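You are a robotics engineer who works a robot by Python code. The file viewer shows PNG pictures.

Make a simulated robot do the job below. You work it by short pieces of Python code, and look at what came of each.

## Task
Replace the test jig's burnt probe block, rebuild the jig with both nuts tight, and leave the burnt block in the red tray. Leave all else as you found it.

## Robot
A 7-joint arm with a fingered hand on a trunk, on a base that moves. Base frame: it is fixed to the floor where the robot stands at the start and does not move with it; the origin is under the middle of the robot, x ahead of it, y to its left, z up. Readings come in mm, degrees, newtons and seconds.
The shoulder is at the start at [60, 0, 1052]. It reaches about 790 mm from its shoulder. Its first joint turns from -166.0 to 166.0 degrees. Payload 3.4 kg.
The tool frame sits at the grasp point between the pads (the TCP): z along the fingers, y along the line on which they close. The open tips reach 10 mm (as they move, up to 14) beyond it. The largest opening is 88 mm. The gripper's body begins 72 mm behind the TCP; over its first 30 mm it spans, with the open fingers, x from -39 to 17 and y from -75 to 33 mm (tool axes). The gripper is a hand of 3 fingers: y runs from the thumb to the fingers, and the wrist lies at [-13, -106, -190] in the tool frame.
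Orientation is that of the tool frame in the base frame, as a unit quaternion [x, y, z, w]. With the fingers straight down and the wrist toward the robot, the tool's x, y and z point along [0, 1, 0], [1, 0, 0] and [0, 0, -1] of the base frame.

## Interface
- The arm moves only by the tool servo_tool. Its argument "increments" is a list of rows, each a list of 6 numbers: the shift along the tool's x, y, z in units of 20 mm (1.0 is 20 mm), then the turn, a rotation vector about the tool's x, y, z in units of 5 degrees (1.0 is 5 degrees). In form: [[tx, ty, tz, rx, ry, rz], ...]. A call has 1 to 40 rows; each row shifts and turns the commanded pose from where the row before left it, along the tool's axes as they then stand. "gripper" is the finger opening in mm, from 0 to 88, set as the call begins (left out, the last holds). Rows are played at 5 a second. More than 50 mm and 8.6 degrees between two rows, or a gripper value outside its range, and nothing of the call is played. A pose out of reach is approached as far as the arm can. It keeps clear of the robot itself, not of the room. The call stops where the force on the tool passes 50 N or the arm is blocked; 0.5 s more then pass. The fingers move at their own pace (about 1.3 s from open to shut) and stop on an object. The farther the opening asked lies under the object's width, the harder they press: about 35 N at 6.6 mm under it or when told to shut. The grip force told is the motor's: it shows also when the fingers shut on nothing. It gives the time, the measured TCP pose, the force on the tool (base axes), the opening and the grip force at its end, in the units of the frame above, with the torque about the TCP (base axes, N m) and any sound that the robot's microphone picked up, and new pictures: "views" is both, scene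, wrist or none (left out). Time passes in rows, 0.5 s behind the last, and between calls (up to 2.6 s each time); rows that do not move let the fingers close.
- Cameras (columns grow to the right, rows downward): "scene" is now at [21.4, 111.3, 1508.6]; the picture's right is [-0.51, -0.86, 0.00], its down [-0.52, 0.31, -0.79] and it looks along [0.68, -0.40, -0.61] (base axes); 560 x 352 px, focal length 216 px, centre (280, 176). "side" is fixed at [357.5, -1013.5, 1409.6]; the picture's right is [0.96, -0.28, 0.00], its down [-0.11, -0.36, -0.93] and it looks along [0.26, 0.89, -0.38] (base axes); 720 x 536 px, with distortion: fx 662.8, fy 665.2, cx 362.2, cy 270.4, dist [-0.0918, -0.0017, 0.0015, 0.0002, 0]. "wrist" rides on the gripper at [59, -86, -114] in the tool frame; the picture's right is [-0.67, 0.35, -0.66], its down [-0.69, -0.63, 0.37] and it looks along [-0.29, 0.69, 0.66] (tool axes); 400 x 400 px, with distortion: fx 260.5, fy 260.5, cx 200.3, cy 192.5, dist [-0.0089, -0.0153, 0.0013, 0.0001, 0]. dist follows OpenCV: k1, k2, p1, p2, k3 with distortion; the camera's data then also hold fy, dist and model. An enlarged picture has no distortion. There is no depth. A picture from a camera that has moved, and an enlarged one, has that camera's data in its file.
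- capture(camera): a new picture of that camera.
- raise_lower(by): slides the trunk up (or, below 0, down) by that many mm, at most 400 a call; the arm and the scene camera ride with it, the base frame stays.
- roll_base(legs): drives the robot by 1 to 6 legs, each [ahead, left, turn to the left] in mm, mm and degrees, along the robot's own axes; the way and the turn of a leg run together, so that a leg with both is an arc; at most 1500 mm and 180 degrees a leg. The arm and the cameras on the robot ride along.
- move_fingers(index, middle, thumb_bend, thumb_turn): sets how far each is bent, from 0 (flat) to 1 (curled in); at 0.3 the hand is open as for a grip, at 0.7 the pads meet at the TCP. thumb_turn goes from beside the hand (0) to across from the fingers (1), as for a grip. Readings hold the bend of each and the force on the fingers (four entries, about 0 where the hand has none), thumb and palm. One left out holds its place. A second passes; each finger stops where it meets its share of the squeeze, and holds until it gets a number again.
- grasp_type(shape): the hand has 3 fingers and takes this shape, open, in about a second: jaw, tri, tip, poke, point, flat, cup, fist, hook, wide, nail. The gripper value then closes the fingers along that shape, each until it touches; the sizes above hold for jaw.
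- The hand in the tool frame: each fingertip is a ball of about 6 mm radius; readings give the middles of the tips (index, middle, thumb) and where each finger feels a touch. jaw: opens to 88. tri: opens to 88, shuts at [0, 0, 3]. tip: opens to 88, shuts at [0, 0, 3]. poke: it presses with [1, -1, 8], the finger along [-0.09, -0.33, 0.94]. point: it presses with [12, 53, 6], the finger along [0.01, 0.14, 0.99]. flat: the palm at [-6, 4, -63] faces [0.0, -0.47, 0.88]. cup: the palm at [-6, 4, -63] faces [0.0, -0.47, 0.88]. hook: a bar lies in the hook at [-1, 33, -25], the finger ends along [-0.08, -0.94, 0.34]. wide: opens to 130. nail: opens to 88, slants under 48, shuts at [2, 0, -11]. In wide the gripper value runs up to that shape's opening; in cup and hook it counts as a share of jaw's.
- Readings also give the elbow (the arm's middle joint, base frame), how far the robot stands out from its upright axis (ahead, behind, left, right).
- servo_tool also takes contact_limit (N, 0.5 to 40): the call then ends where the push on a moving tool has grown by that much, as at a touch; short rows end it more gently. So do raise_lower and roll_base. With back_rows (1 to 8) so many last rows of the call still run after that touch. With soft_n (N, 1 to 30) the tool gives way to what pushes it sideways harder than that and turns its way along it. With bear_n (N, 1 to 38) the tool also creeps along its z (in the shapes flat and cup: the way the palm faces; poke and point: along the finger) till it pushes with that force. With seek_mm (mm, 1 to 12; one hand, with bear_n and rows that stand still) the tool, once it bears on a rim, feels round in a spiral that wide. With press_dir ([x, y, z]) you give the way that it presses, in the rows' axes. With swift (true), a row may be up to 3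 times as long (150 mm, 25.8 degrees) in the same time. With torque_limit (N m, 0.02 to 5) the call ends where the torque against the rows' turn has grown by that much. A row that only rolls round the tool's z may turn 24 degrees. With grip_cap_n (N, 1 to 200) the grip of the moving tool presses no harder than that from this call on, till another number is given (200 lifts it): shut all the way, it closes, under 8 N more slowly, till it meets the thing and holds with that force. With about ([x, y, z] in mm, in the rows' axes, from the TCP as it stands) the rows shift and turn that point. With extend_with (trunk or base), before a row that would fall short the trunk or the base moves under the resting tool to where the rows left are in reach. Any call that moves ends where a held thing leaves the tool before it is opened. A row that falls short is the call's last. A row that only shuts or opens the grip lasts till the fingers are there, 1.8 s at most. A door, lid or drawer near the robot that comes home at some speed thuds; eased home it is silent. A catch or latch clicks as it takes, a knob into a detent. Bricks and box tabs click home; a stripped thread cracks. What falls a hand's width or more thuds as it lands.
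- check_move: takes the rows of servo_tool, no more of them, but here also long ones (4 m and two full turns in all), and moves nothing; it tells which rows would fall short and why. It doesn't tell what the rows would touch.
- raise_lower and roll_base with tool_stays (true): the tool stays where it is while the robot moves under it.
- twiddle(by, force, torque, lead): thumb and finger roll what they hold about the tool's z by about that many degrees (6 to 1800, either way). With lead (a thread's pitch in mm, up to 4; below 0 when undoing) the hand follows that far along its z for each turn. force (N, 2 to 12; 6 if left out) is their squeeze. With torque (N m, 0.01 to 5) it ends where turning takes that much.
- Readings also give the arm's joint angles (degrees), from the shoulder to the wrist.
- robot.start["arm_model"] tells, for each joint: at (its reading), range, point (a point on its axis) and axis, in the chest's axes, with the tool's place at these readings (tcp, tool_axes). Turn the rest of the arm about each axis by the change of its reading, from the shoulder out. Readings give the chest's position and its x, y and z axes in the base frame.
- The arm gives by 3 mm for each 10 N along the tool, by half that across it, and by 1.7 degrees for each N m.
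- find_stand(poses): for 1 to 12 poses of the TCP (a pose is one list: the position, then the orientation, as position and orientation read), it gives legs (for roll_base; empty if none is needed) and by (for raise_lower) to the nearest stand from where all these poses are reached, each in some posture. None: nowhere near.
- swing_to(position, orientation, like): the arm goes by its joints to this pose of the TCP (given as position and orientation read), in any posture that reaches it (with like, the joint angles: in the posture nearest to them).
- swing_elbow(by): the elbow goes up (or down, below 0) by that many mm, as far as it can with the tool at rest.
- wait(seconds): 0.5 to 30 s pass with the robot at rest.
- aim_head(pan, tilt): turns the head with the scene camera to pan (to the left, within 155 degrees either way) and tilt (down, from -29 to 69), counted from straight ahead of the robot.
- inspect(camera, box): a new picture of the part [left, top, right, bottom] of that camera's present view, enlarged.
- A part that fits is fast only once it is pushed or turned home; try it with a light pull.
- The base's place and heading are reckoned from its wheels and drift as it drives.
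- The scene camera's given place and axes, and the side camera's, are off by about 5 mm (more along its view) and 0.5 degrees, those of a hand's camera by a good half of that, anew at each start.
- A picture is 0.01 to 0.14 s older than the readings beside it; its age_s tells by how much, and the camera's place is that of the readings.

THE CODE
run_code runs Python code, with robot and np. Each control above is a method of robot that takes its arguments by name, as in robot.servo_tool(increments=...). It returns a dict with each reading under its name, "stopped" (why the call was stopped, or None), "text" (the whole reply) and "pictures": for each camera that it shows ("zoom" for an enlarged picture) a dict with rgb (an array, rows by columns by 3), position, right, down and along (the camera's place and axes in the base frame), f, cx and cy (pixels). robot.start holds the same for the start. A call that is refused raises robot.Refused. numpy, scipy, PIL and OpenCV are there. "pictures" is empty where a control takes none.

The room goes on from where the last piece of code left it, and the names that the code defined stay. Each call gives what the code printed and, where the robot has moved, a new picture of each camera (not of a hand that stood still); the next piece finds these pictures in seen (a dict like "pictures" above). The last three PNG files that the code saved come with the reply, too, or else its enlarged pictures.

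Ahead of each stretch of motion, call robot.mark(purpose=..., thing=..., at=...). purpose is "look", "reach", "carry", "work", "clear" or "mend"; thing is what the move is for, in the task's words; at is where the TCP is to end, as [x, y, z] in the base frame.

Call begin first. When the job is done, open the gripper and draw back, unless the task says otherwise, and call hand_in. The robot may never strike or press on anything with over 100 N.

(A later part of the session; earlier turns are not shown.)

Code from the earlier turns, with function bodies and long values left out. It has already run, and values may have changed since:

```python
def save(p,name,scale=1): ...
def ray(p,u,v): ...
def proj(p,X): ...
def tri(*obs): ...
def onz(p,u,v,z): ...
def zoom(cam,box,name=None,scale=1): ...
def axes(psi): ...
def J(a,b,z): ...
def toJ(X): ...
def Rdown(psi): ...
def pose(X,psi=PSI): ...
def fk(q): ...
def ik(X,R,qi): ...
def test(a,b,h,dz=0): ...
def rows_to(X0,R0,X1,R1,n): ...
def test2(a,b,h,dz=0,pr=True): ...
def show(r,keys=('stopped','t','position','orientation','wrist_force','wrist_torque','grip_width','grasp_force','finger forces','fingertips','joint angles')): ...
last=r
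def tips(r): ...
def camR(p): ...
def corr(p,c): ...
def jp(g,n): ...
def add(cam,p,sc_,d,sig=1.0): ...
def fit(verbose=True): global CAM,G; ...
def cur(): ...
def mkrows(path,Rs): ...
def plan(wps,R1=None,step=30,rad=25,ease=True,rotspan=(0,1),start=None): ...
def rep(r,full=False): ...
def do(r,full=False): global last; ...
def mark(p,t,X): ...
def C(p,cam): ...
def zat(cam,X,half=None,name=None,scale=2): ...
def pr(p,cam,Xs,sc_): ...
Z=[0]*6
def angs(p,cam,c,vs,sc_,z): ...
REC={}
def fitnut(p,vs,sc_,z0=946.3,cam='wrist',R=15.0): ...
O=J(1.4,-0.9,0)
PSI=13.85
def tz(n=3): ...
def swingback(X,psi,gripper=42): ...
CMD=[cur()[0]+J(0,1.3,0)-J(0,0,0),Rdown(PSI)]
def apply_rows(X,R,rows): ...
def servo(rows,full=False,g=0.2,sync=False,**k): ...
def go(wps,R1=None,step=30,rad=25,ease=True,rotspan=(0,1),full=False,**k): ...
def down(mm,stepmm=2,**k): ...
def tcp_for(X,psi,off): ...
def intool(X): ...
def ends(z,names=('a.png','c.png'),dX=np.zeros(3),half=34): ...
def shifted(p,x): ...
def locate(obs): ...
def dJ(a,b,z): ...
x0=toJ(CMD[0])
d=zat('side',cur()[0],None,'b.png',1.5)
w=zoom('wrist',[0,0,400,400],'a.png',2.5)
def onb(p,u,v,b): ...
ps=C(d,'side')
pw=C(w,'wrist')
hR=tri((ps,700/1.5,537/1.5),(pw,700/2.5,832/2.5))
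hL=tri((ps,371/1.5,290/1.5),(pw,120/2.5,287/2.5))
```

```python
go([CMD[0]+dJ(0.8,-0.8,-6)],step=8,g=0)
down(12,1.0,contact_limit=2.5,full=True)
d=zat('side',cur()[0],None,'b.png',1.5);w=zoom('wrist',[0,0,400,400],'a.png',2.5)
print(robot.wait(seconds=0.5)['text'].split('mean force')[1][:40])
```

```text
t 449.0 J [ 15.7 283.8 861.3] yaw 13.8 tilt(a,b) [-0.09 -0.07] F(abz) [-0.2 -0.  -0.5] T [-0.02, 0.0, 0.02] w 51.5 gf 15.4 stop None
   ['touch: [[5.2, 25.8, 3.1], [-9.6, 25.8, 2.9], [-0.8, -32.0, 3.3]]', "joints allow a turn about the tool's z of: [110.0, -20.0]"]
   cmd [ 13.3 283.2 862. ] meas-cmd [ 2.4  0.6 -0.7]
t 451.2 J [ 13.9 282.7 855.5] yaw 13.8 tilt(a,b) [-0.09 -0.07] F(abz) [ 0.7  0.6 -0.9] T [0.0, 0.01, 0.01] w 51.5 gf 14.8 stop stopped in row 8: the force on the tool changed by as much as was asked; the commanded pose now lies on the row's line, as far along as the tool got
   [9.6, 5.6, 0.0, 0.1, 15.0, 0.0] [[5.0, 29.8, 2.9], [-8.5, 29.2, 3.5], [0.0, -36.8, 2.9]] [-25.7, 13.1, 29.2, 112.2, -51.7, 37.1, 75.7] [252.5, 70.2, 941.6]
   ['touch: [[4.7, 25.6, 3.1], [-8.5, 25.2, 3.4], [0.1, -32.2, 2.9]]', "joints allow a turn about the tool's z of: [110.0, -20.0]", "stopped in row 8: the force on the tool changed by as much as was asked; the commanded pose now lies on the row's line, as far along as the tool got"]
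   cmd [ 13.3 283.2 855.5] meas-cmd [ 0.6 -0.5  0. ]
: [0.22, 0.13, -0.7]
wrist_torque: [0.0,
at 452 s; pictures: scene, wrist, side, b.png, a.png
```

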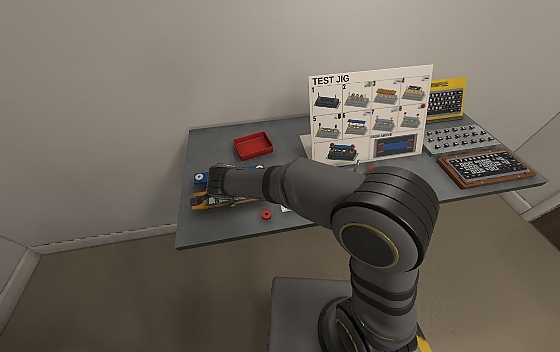

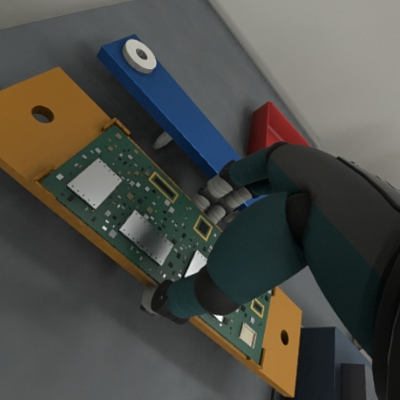

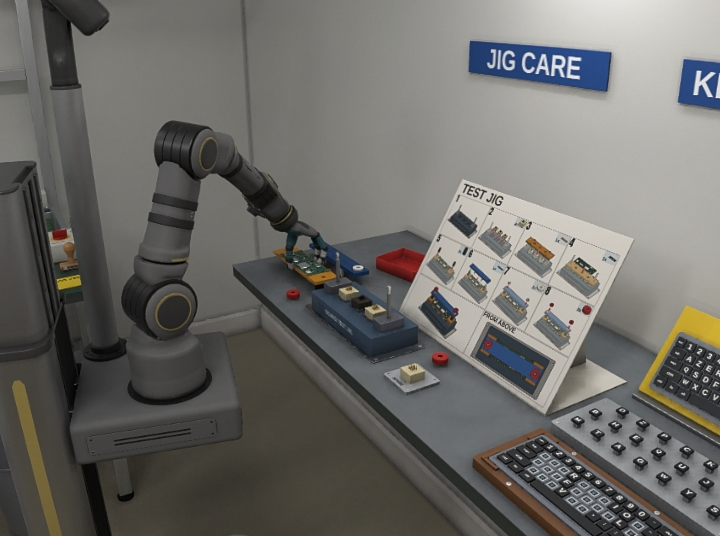

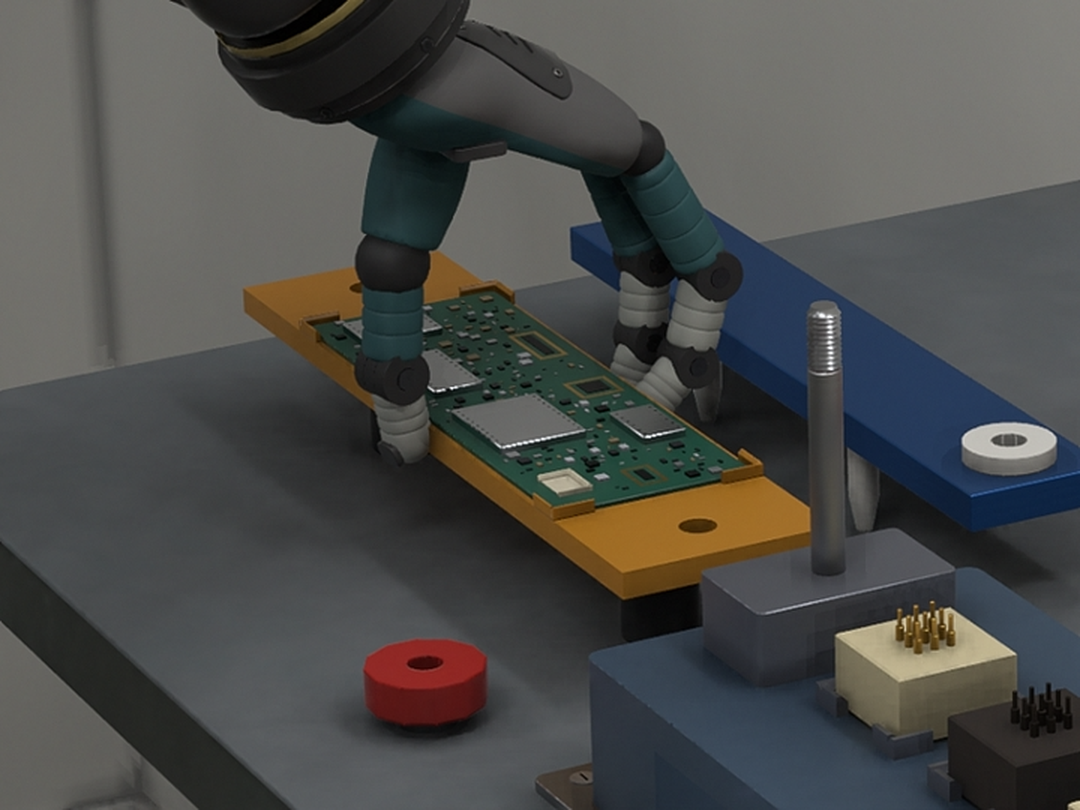

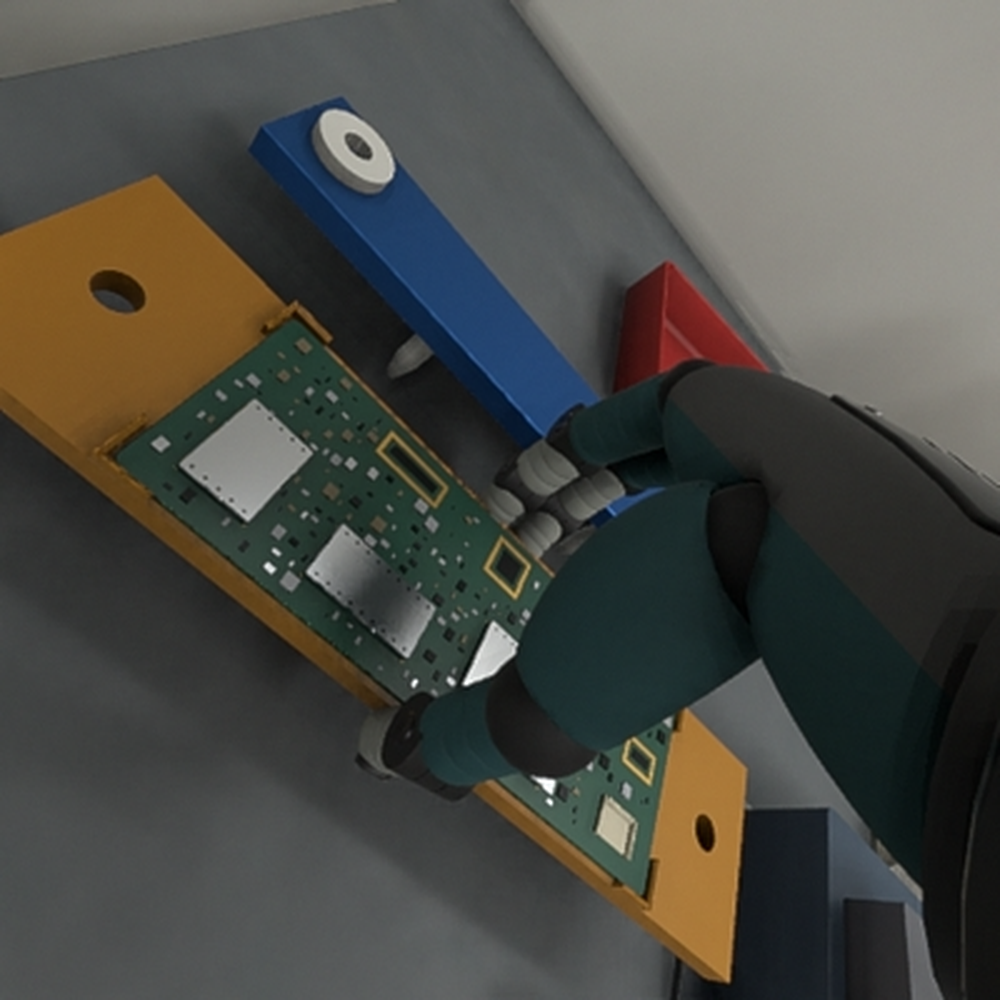

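```python
REC['plate_put']=(cur(),[CMD[0].copy(),CMD[1]])
mark('clear','orange plate',J(13,283,900))
servo([[0,0,0.04,0,0,0],Z,Z],gripper=70,g=0)
dPp=zat('side',cur()[0],None,'c.png',1.5);wPp=zoom('wrist',[0,0,400,400])
mark('reach','burnt probe block',J(0,1.5,876))
go([J(13,283,900)],step=25,g=0.05)
go([J(10,230,975),J(0,40,975),J(0,1.5,945),J(0,1.5,905)],rad=30,step=38,full=True,gripper=48,g=0.05)
d=zat('side',J(0,0,880),None,'b.png',1.5);w=zat('wrist',J(0,0,878),100,'a.png',2.5)
```

```text
t 453.2 J [ 14.  283.5 854.1] yaw 13.8 tilt(a,b) [-0.09 -0.07] F(abz) [0.6 0.4 0.8] T [0.01, 0.01, -0.02] w 70.0 gf 0.1 stop None
   ['mean force: [-0.48, -0.05, 0.0]', "joints allow a turn about the tool's z of: [120.0, -20.0]"]
   cmd [ 13.3 283.2 854.7] meas-cmd [ 0.7  0.3 -0.6]
t 454.3 J [ 12.7 282.  899.8] yaw 13.8 tilt(a,b) [-0.09 -0.07] F(abz) [ 0.7 -0.5 -0.3] T [-0.01, 0.01, 0.02] w 70.0 gf 0.0 stop None
   ["joints allow a turn about the tool's z of: [100.0, -20.0]"]
   cmd [ 13. 283. 900.] meas-cmd [-0.3 -1.  -0.2]
t 457.7 J [ -0.4   0.5 904.6] yaw 13.8 tilt(a,b) [-0.09 -0.07] F(abz) [ 1.3 -0.6 -0.8] T [0.02, 0.0, -0.01] w 47.4 gf 0.1 stop None
   [0.0, 0.0, 0.0, 0.1, 0.1, 0.1] [[5.0, 29.8, 3.0], [-8.9, 29.7, 2.8], [0.0, -31.0, 1.3]] [-13.3, -11.2, -10.0, 127.6, 10.3, 27.6, -18.9] [252.4, 69.8, 941.7]
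   ["joints allow a turn about the tool's z of: [0.0, -160.0]"]
   cmd [ -0.    1.4 905. ] meas-cmd [-0.4 -0.9 -0.4]
at 458 s; pictures: scene, wrist, side, c.png, b.png, a.png
```

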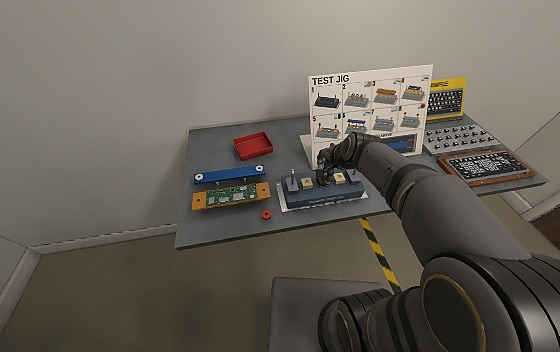

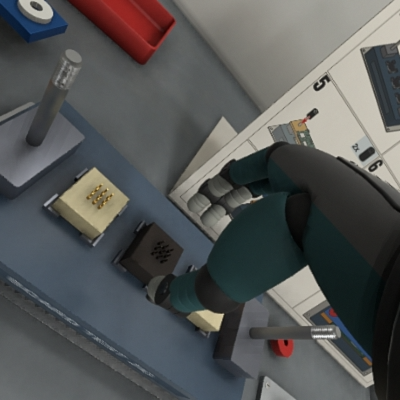

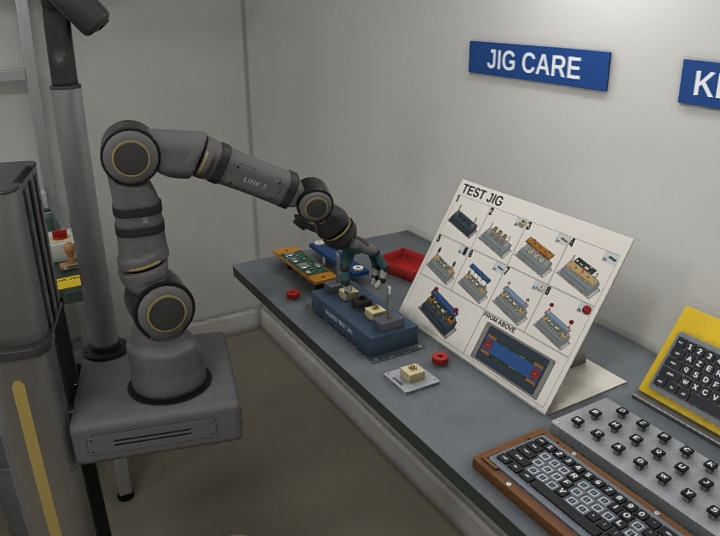

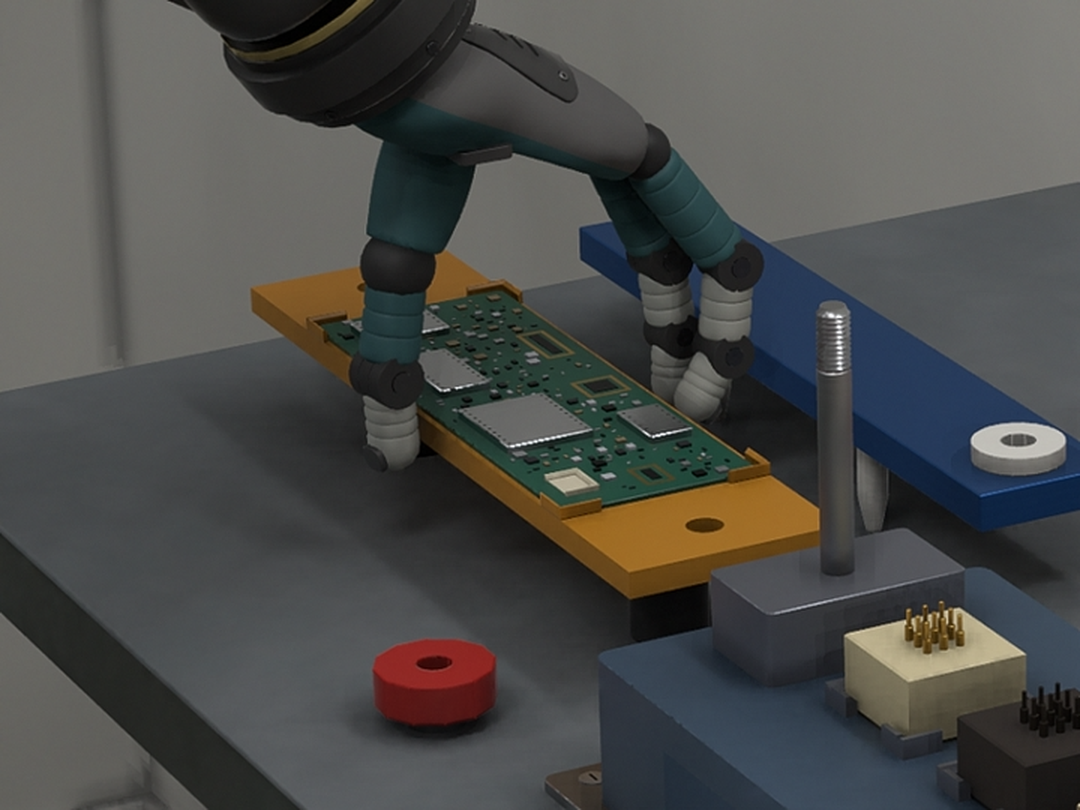

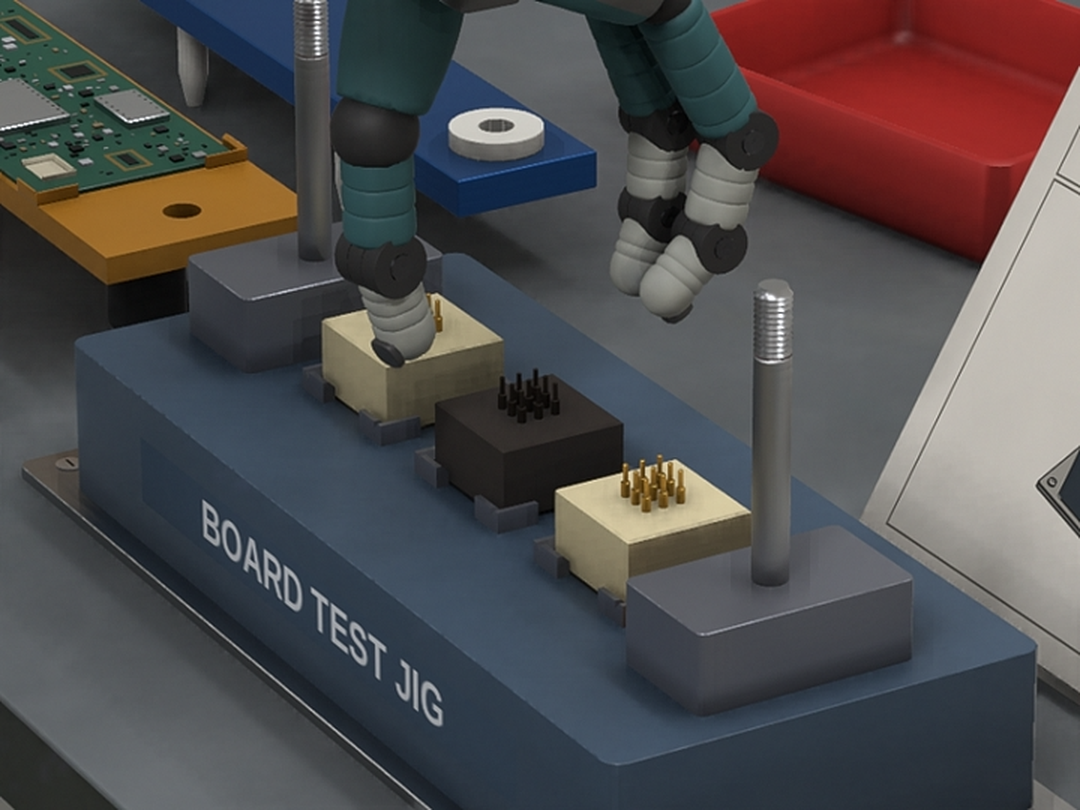

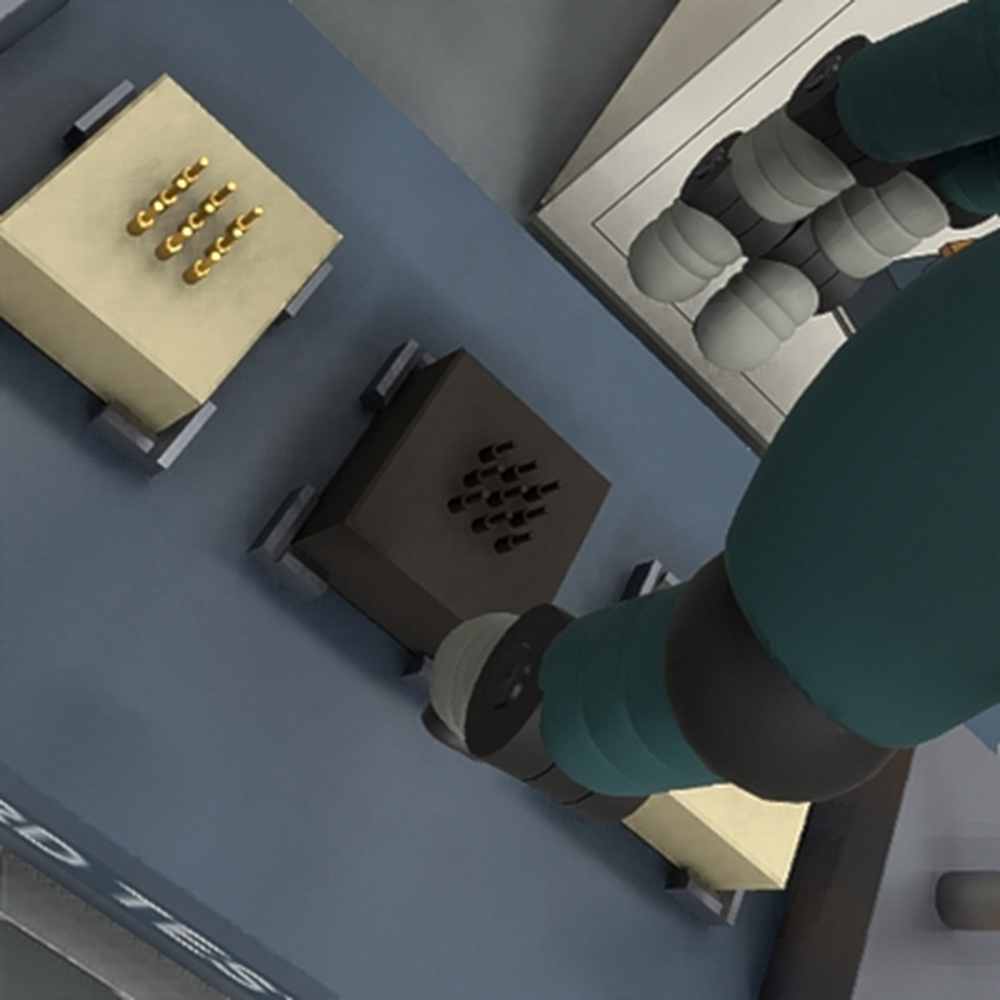

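```python
ps=C(d,'side');pw=C(w,'wrist');cs=[]
for k,(a,b) in {'LF':((343,524),(436,403)),'LB':((464,348),(552,375)),'RB':((611,484),(623,423))}.items():
    X,e=tri((pw,a[0]/2.5,a[1]/2.5),(ps,b[0]/1.5,b[1]/1.5));print(k,toJ(X),e,toJ(onz(pw,a[0]/2.5,a[1]/2.5,878)))
print('side only',[toJ(onz(ps,u/1.5,v/1.5,878)) for u,v in [(436,403),(505,452),(623,423),(552,375)]])
print('bracket',onb(ps,497/1.5,509/1.5,-18),onb(ps,497/1.5,531/1.5,-18))
wBurnt=w;dBurnt=d
s=zat('scene',J(238,190,840),None,'c.png',2);sT=s
```

```text
LF [-16.1  16.  877.4] [0.2, 0.2] [-16.7  16.2 878. ]
LB [ 13.5  15.8 877.6] [0.1, 0.1] [ 13.3  15.9 878. ]
RB [ 13.6 -13.7 877.3] [0.1, 0.1] [ 13.  -13.3 878. ]
side only [array([-16.5,  15. , 878. ]), array([-16.5, -14.7, 878. ]), array([ 13.1, -14.8, 878. ]), array([ 12.9,  14.9, 878. ])]
bracket [-20.4 -18.  866.9] [-20.4 -18.  861.7]
at 458 s; pictures: c.png
```

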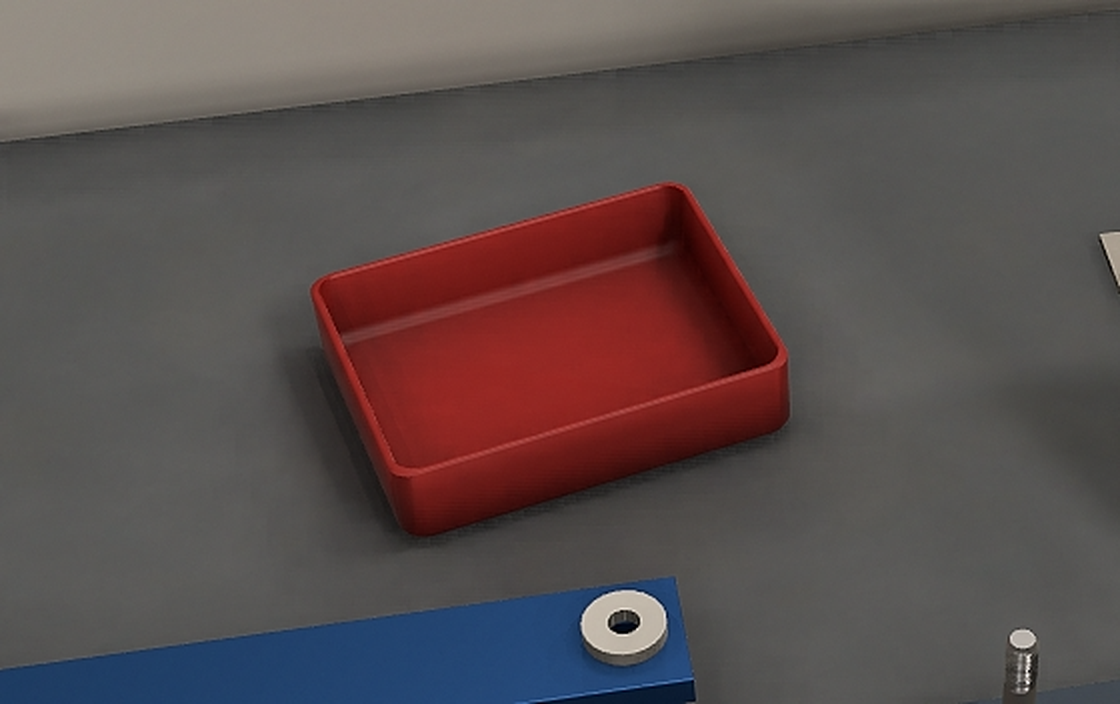

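```python
pt=C(sT,'scene');tc=[onz(pt,u/2,v/2,849) for u,v in [(308,282),(680,180),(792,360),(400,480)]];print([toJ(c) for c in tc]);TRAY=np.mean(tc,0);print(toJ(TRAY))
go([J(-0.6,2.6,885),J(-0.6,2.6,877)],step=14,g=0.0,gripper=44)
servo([Z]*4,gripper=0,grip_cap_n=12,full=True)
REC['burnt_grip']=(cur(),[CMD[0].copy(),CMD[1]])
d=zat('side',J(0,0,880),None,'b.png',1.5);w=zat('wrist',J(0,0,878),60,'a.png',2.5);wBg=w
```

```text
[array([275.7, 265.9, 849. ]), array([302.7, 140.6, 849. ]), array([208. , 119.3, 849. ]), array([179.6, 243.9, 849. ])]
[241.5 192.4 849. ]
t 458.9 J [  0.7   1.8 878.5] yaw 13.8 tilt(a,b) [-0.09 -0.07] F(abz) [-0.3 -0.2 -0.2] T [0.03, -0.03, 0.03] w 44.4 gf 0.0 stop None
   ["joints allow a turn about the tool's z of: [0.0, 0.0]"]
   cmd [ -0.6   2.6 877. ] meas-cmd [ 1.3 -0.8  1.5]
t 460.7 J [  0.8   1.7 878.5] yaw 13.8 tilt(a,b) [-0.09 -0.07] F(abz) [-0.3 -0.3 -0.4] T [0.01, 0.01, 0.0] w 25.8 gf 12.1 stop None
   [7.1, 3.6, 0.0, 0.0, 10.3, 0.0] [[4.3, 17.3, 3.3], [-9.1, 18.2, 2.7], [0.4, -20.1, 1.6]] [-14.4, -8.6, -11.1, 130.6, 13.2, 22.1, -21.8] [252.5, 69.8, 941.7]
   ['mean force: [0.49, -0.08, -0.01]', 'touch: [[5.1, 14.3, 3.0], [-8.5, 13.5, 2.9], [-0.9, -16.7, 1.8]]', "joints allow a turn about the tool's z of: [0.0, 0.0]"]
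   cmd [ -0.6   2.6 877. ] meas-cmd [ 1.4 -0.9  1.5]
at 461 s; pictures: scene, wrist, side, b.png, a.png
```

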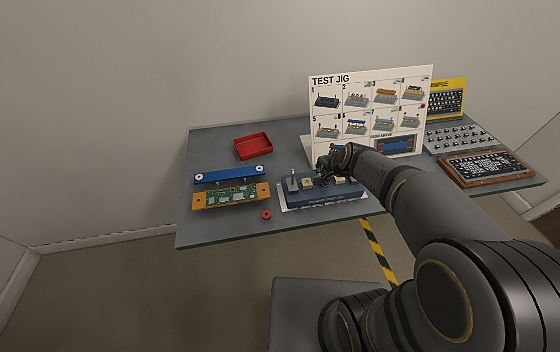

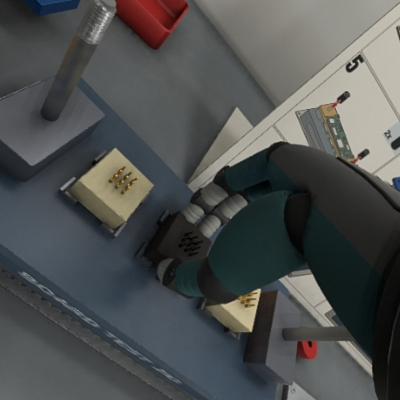

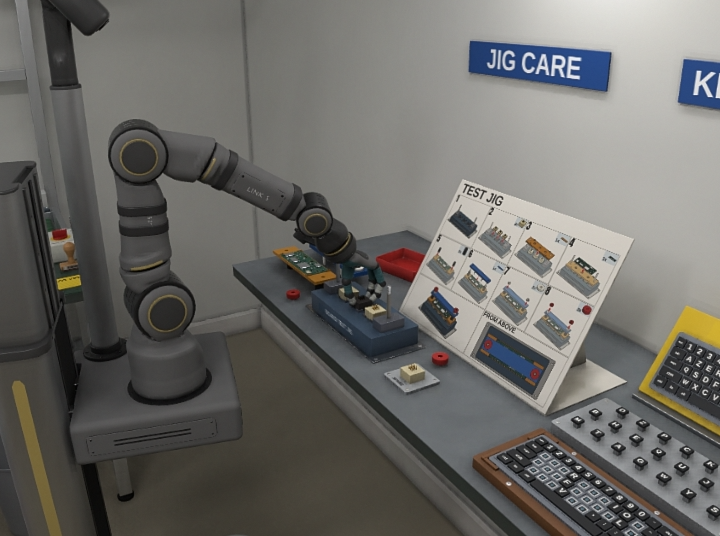

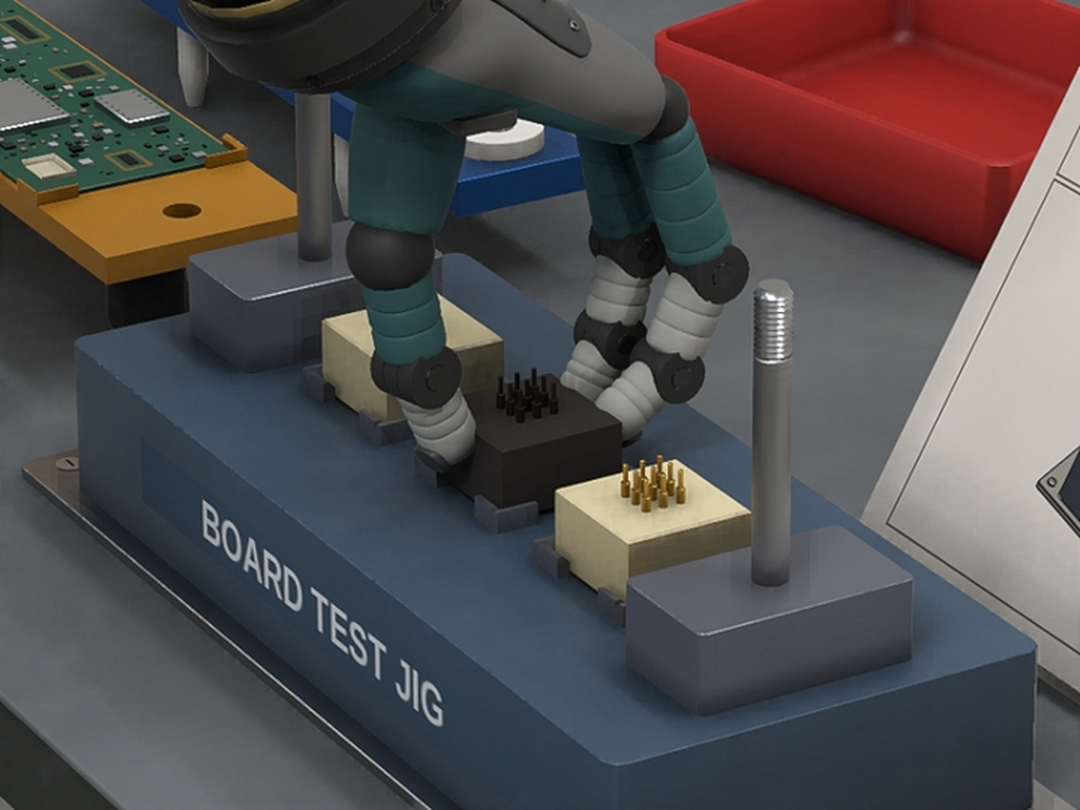

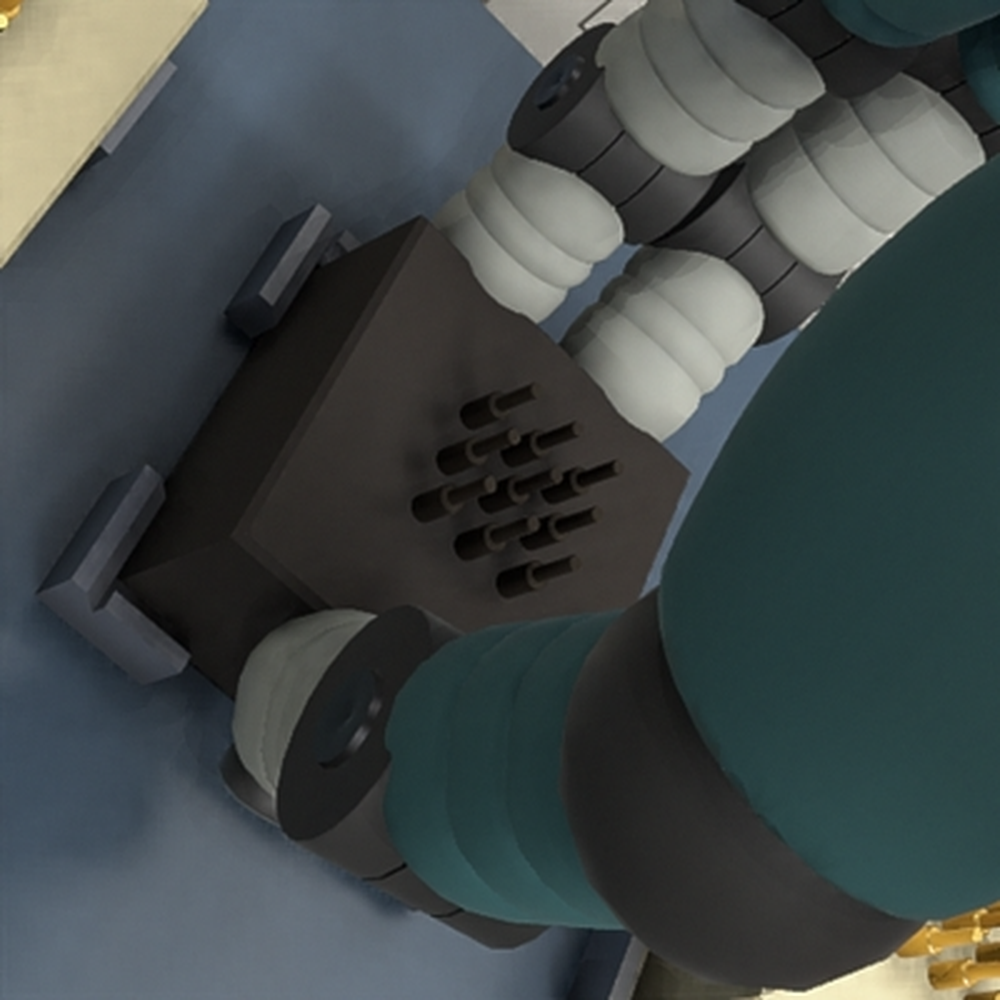

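```python
tT=J(237,191,840)
mark('carry','burnt probe block',tT)
down(-16,2.5,g=0.0,contact_limit=7,full=True)
wPocket=zat('wrist',J(0,0,870),70,'c.png',2.5)
if not last['stopped']:
    rows=plan([J(0,2.6,975),J(70,130,985),J(237,191,930),J(237,191,852)],Rdown(PSI+12.8),step=38,rad=35,start=tuple(CMD))
    ck=robot.check_move(increments=rows)['text'];print(len(rows),ck)
    if 'every row' in ck: servo(rows,full=True,g=0.05)
    d=zat('side',cur()[0],None,'b.png',1.5);w=zoom('wrist',[0,0,400,400],'a.png',2.5)
```

```text
t 462.7 J [ -1.2   1.8 894.2] yaw 13.8 tilt(a,b) [-0.09 -0.07] F(abz) [-0.1  0.4 -1.3] T [0.05, -0.01, -0.03] w 25.7 gf 11.9 stop None
   [7.1, 3.5, 0.1, 0.1, 10.6, 0.1] [[4.3, 17.3, 3.3], [-9.1, 18.2, 2.7], [0.4, -20.1, 1.6]] [-13.7, -10.1, -10.3, 129.1, 11.3, 25.1, -19.9] [252.4, 69.8, 941.7]
   ['touch: [[5.1, 13.7, 3.3], [-9.5, 14.1, 3.1], [0.4, -16.1, 2.4]]', "joints allow a turn about the tool's z of: [0.0, -160.0]"]
   cmd [ -0.6   2.6 893. ] meas-cmd [-0.6 -0.8  1.2]
19 every row is in reach
fingertips at the last pose, as now bent (base frame): [[888.0, 371.0, 849.0], [894.0, 359.0, 849.0], [856.0, 350.0, 850.0]]
t 467.3 J [238.1 191.7 850.2] yaw 26.7 tilt(a,b) [-0.24 -0.08] F(abz) [-0.5  0.6  0.5] T [0.05, 0.03, 0.01] w 25.4 gf 12.0 stop None
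   [7.0, 3.4, 0.0, 0.0, 10.5, 0.1] [[5.5, 17.2, 3.0], [-9.1, 18.2, 2.7], [0.4, -20.1, 1.6]] [-22.0, 48.6, 8.0, 56.8, -8.1, 38.2, 3.1] [252.9, 70.7, 941.2]
   ['touch: [[4.9, 13.9, 2.8], [-8.7, 13.7, 3.1], [-1.0, -16.6, 1.8]]', "joints allow a turn about the tool's z of: [50.0, -40.0]"]
   cmd [237.1 191.  851.9] meas-cmd [ 1.   0.7 -1.7]
at 467 s; pictures: scene, wrist, side, c.png, b.png, a.png
```

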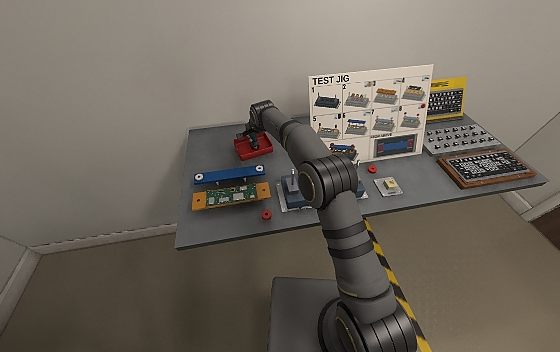

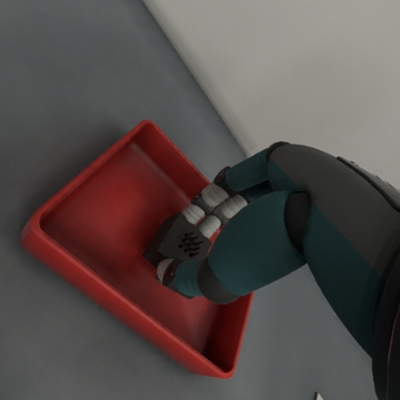

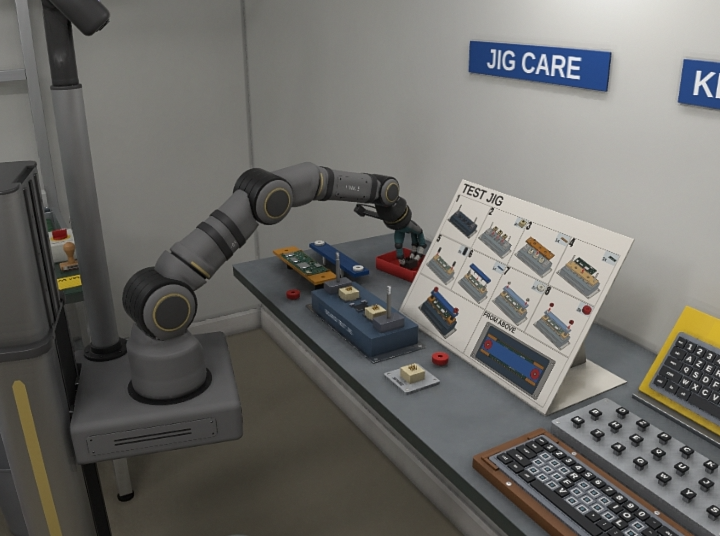

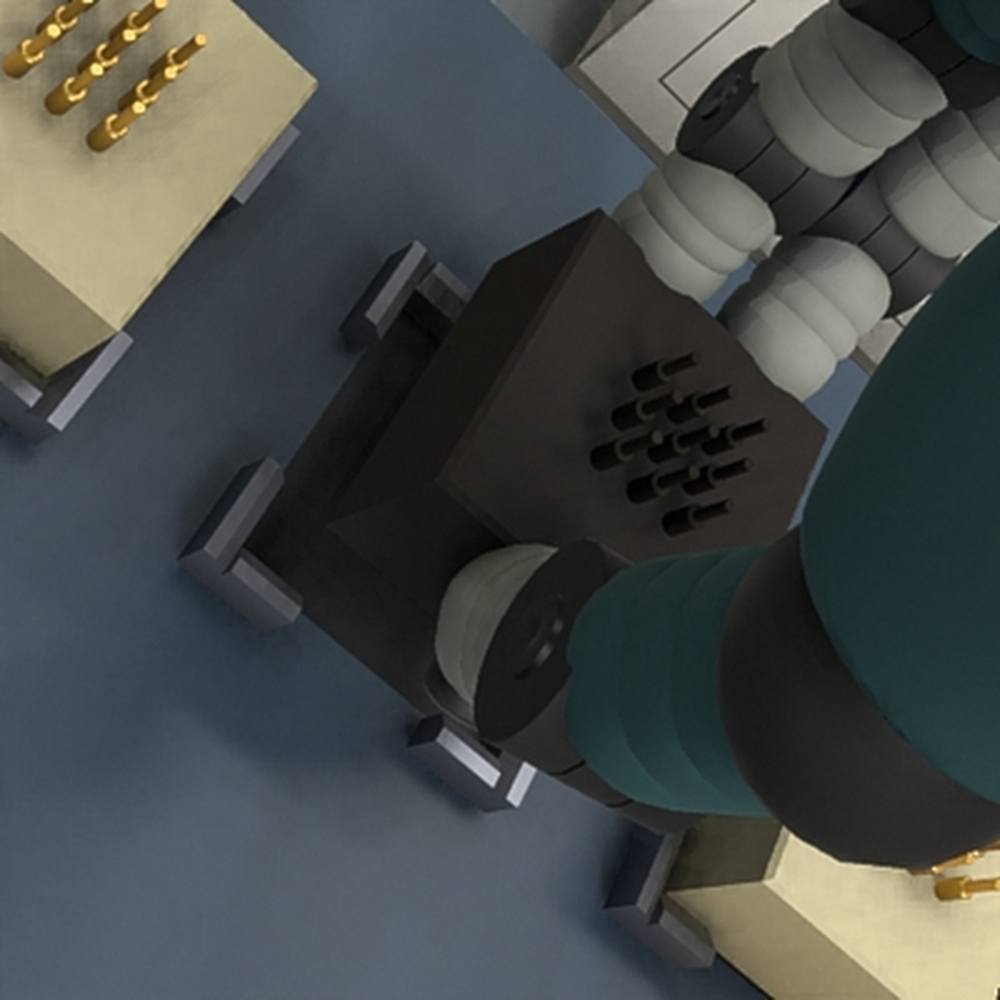

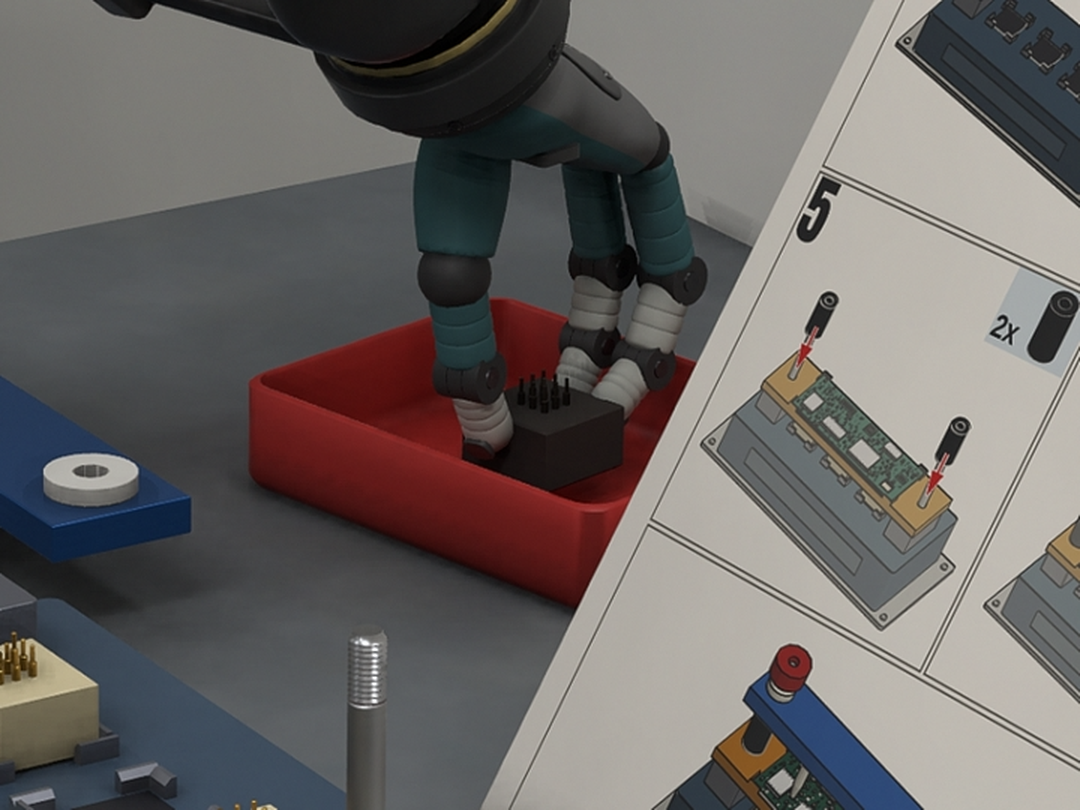

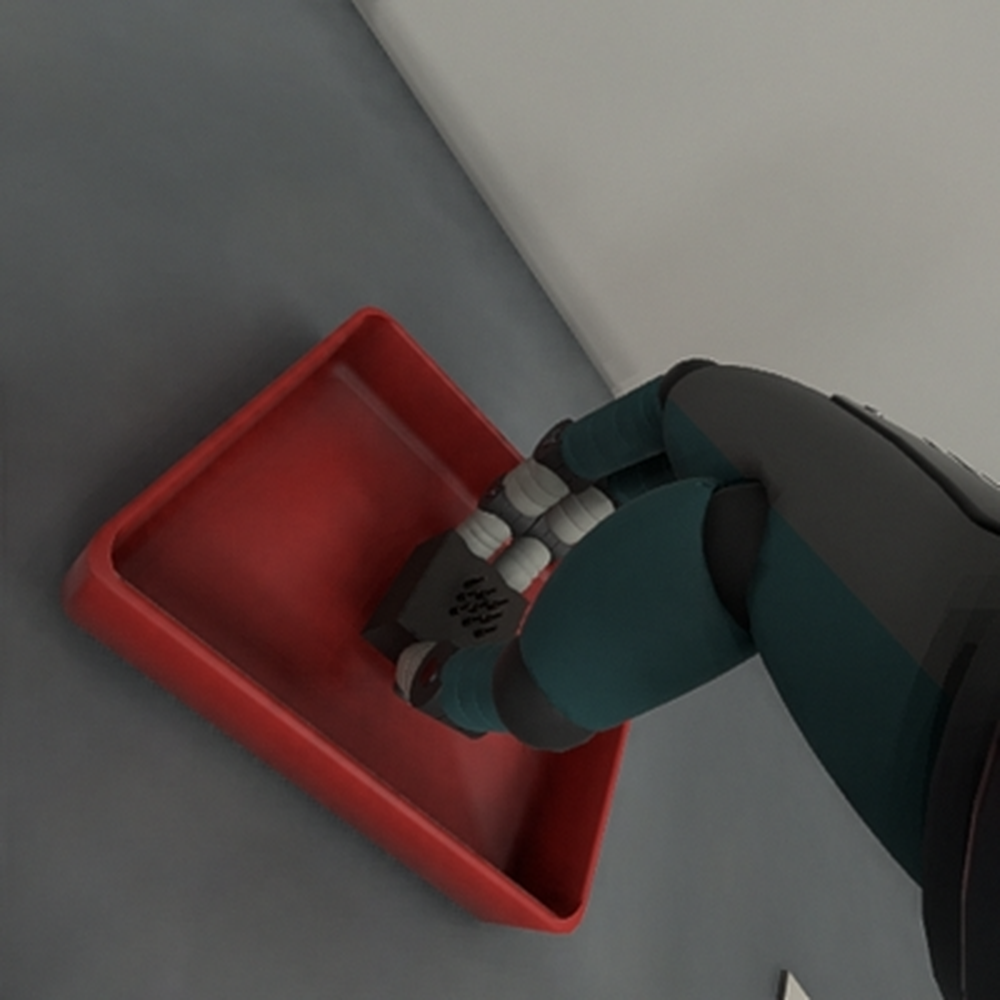

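```python
down(18,1.5,contact_limit=2)
mark('clear','burnt probe block',J(235,191,900))
servo([Z,Z],gripper=44)
w=zoom('wrist',[0,0,400,400],'c.png',2.5)
mark('reach','spare probe block',J(-31.5,-220.3,843))
rows=plan([J(237,191,905),J(50,130,985),J(-25,-175,985),J(-31.5,-220.3,930),J(-31.5,-220.3,872)],step=42,rad=35,start=tuple(CMD),rotspan=(0.1,0.6))
ck=robot.check_move(increments=rows)['text'];print(len(rows),ck)
if 'every row' in ck: servo(rows,full=True,g=0.05)
d=zat('side',J(-31.5,-220,850),None,'b.png',1.5);w=zat('wrist',J(-32,-222,845),70,'a.png',2.5)
```

```text
t 469.9 J [237.3 189.9 841.7] yaw 26.7 tilt(a,b) [-0.16  0.  ] F(abz) [-0.3 -1.2  0.2] T [-0.03, -0.01, 0.01] w 25.4 gf 12.1 stop stopped in row 10: the force on the tool changed by as much as was asked; the commanded pose now lies on the row's line, as far along as the tool got
   ['touch: [[5.2, 14.4, 3.5], [-9.1, 14.3, 3.5], [-0.3, -16.4, 2.4]]', "joints allow a turn about the tool's z of: [50.0, -40.0]", "stopped in row 10: the force on the tool changed by as much as was asked; the commanded pose now lies on the row's line, as far along as the tool got"]
   cmd [237.1 191.  841.7] meas-cmd [ 0.2 -1.1  0. ]
t 471.4 J [237.3 189.9 841.7] yaw 26.7 tilt(a,b) [-0.16  0.  ] F(abz) [ 0.2 -0.8  0.5] T [-0.03, -0.01, -0.03] w 43.0 gf 0.0 stop None
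   ['mean force: [-0.12, 0.07, 0.09]', "joints allow a turn about the tool's z of: [50.0, -40.0]"]
   cmd [237.1 191.  841.7] meas-cmd [ 0.2 -1.1  0. ]
25 every row is in reach
fingertips at the last pose, as now bent (base frame): [[737.0, -93.0, 869.0], [740.0, -107.0, 869.0], [683.0, -111.0, 869.0]]
t 477.4 J [ -30.  -220.6  873.5] yaw 13.9 tilt(a,b) [-0.09 -0.07] F(abz) [0.4 1.5 0.5] T [0.02, -0.03, -0.03] w 43.0 gf 0.1 stop None
   [0.0, 0.0, 0.0, 0.1, 0.1, 0.0] [[4.3, 28.3, 3.1], [-9.5, 27.2, 3.4], [0.5, -29.4, 3.1]] [6.2, 12.7, -31.7, 109.6, 51.2, 45.7, -82.7] [252.2, 70.4, 941.7]
   ["joints allow a turn about the tool's z of: [30.0, -110.0]"]
   cmd [ -31.4 -220.3  872.1] meas-cmd [ 1.4 -0.3  1.4]
at 477 s; pictures: scene, wrist, side, c.png, b.png, a.png
```

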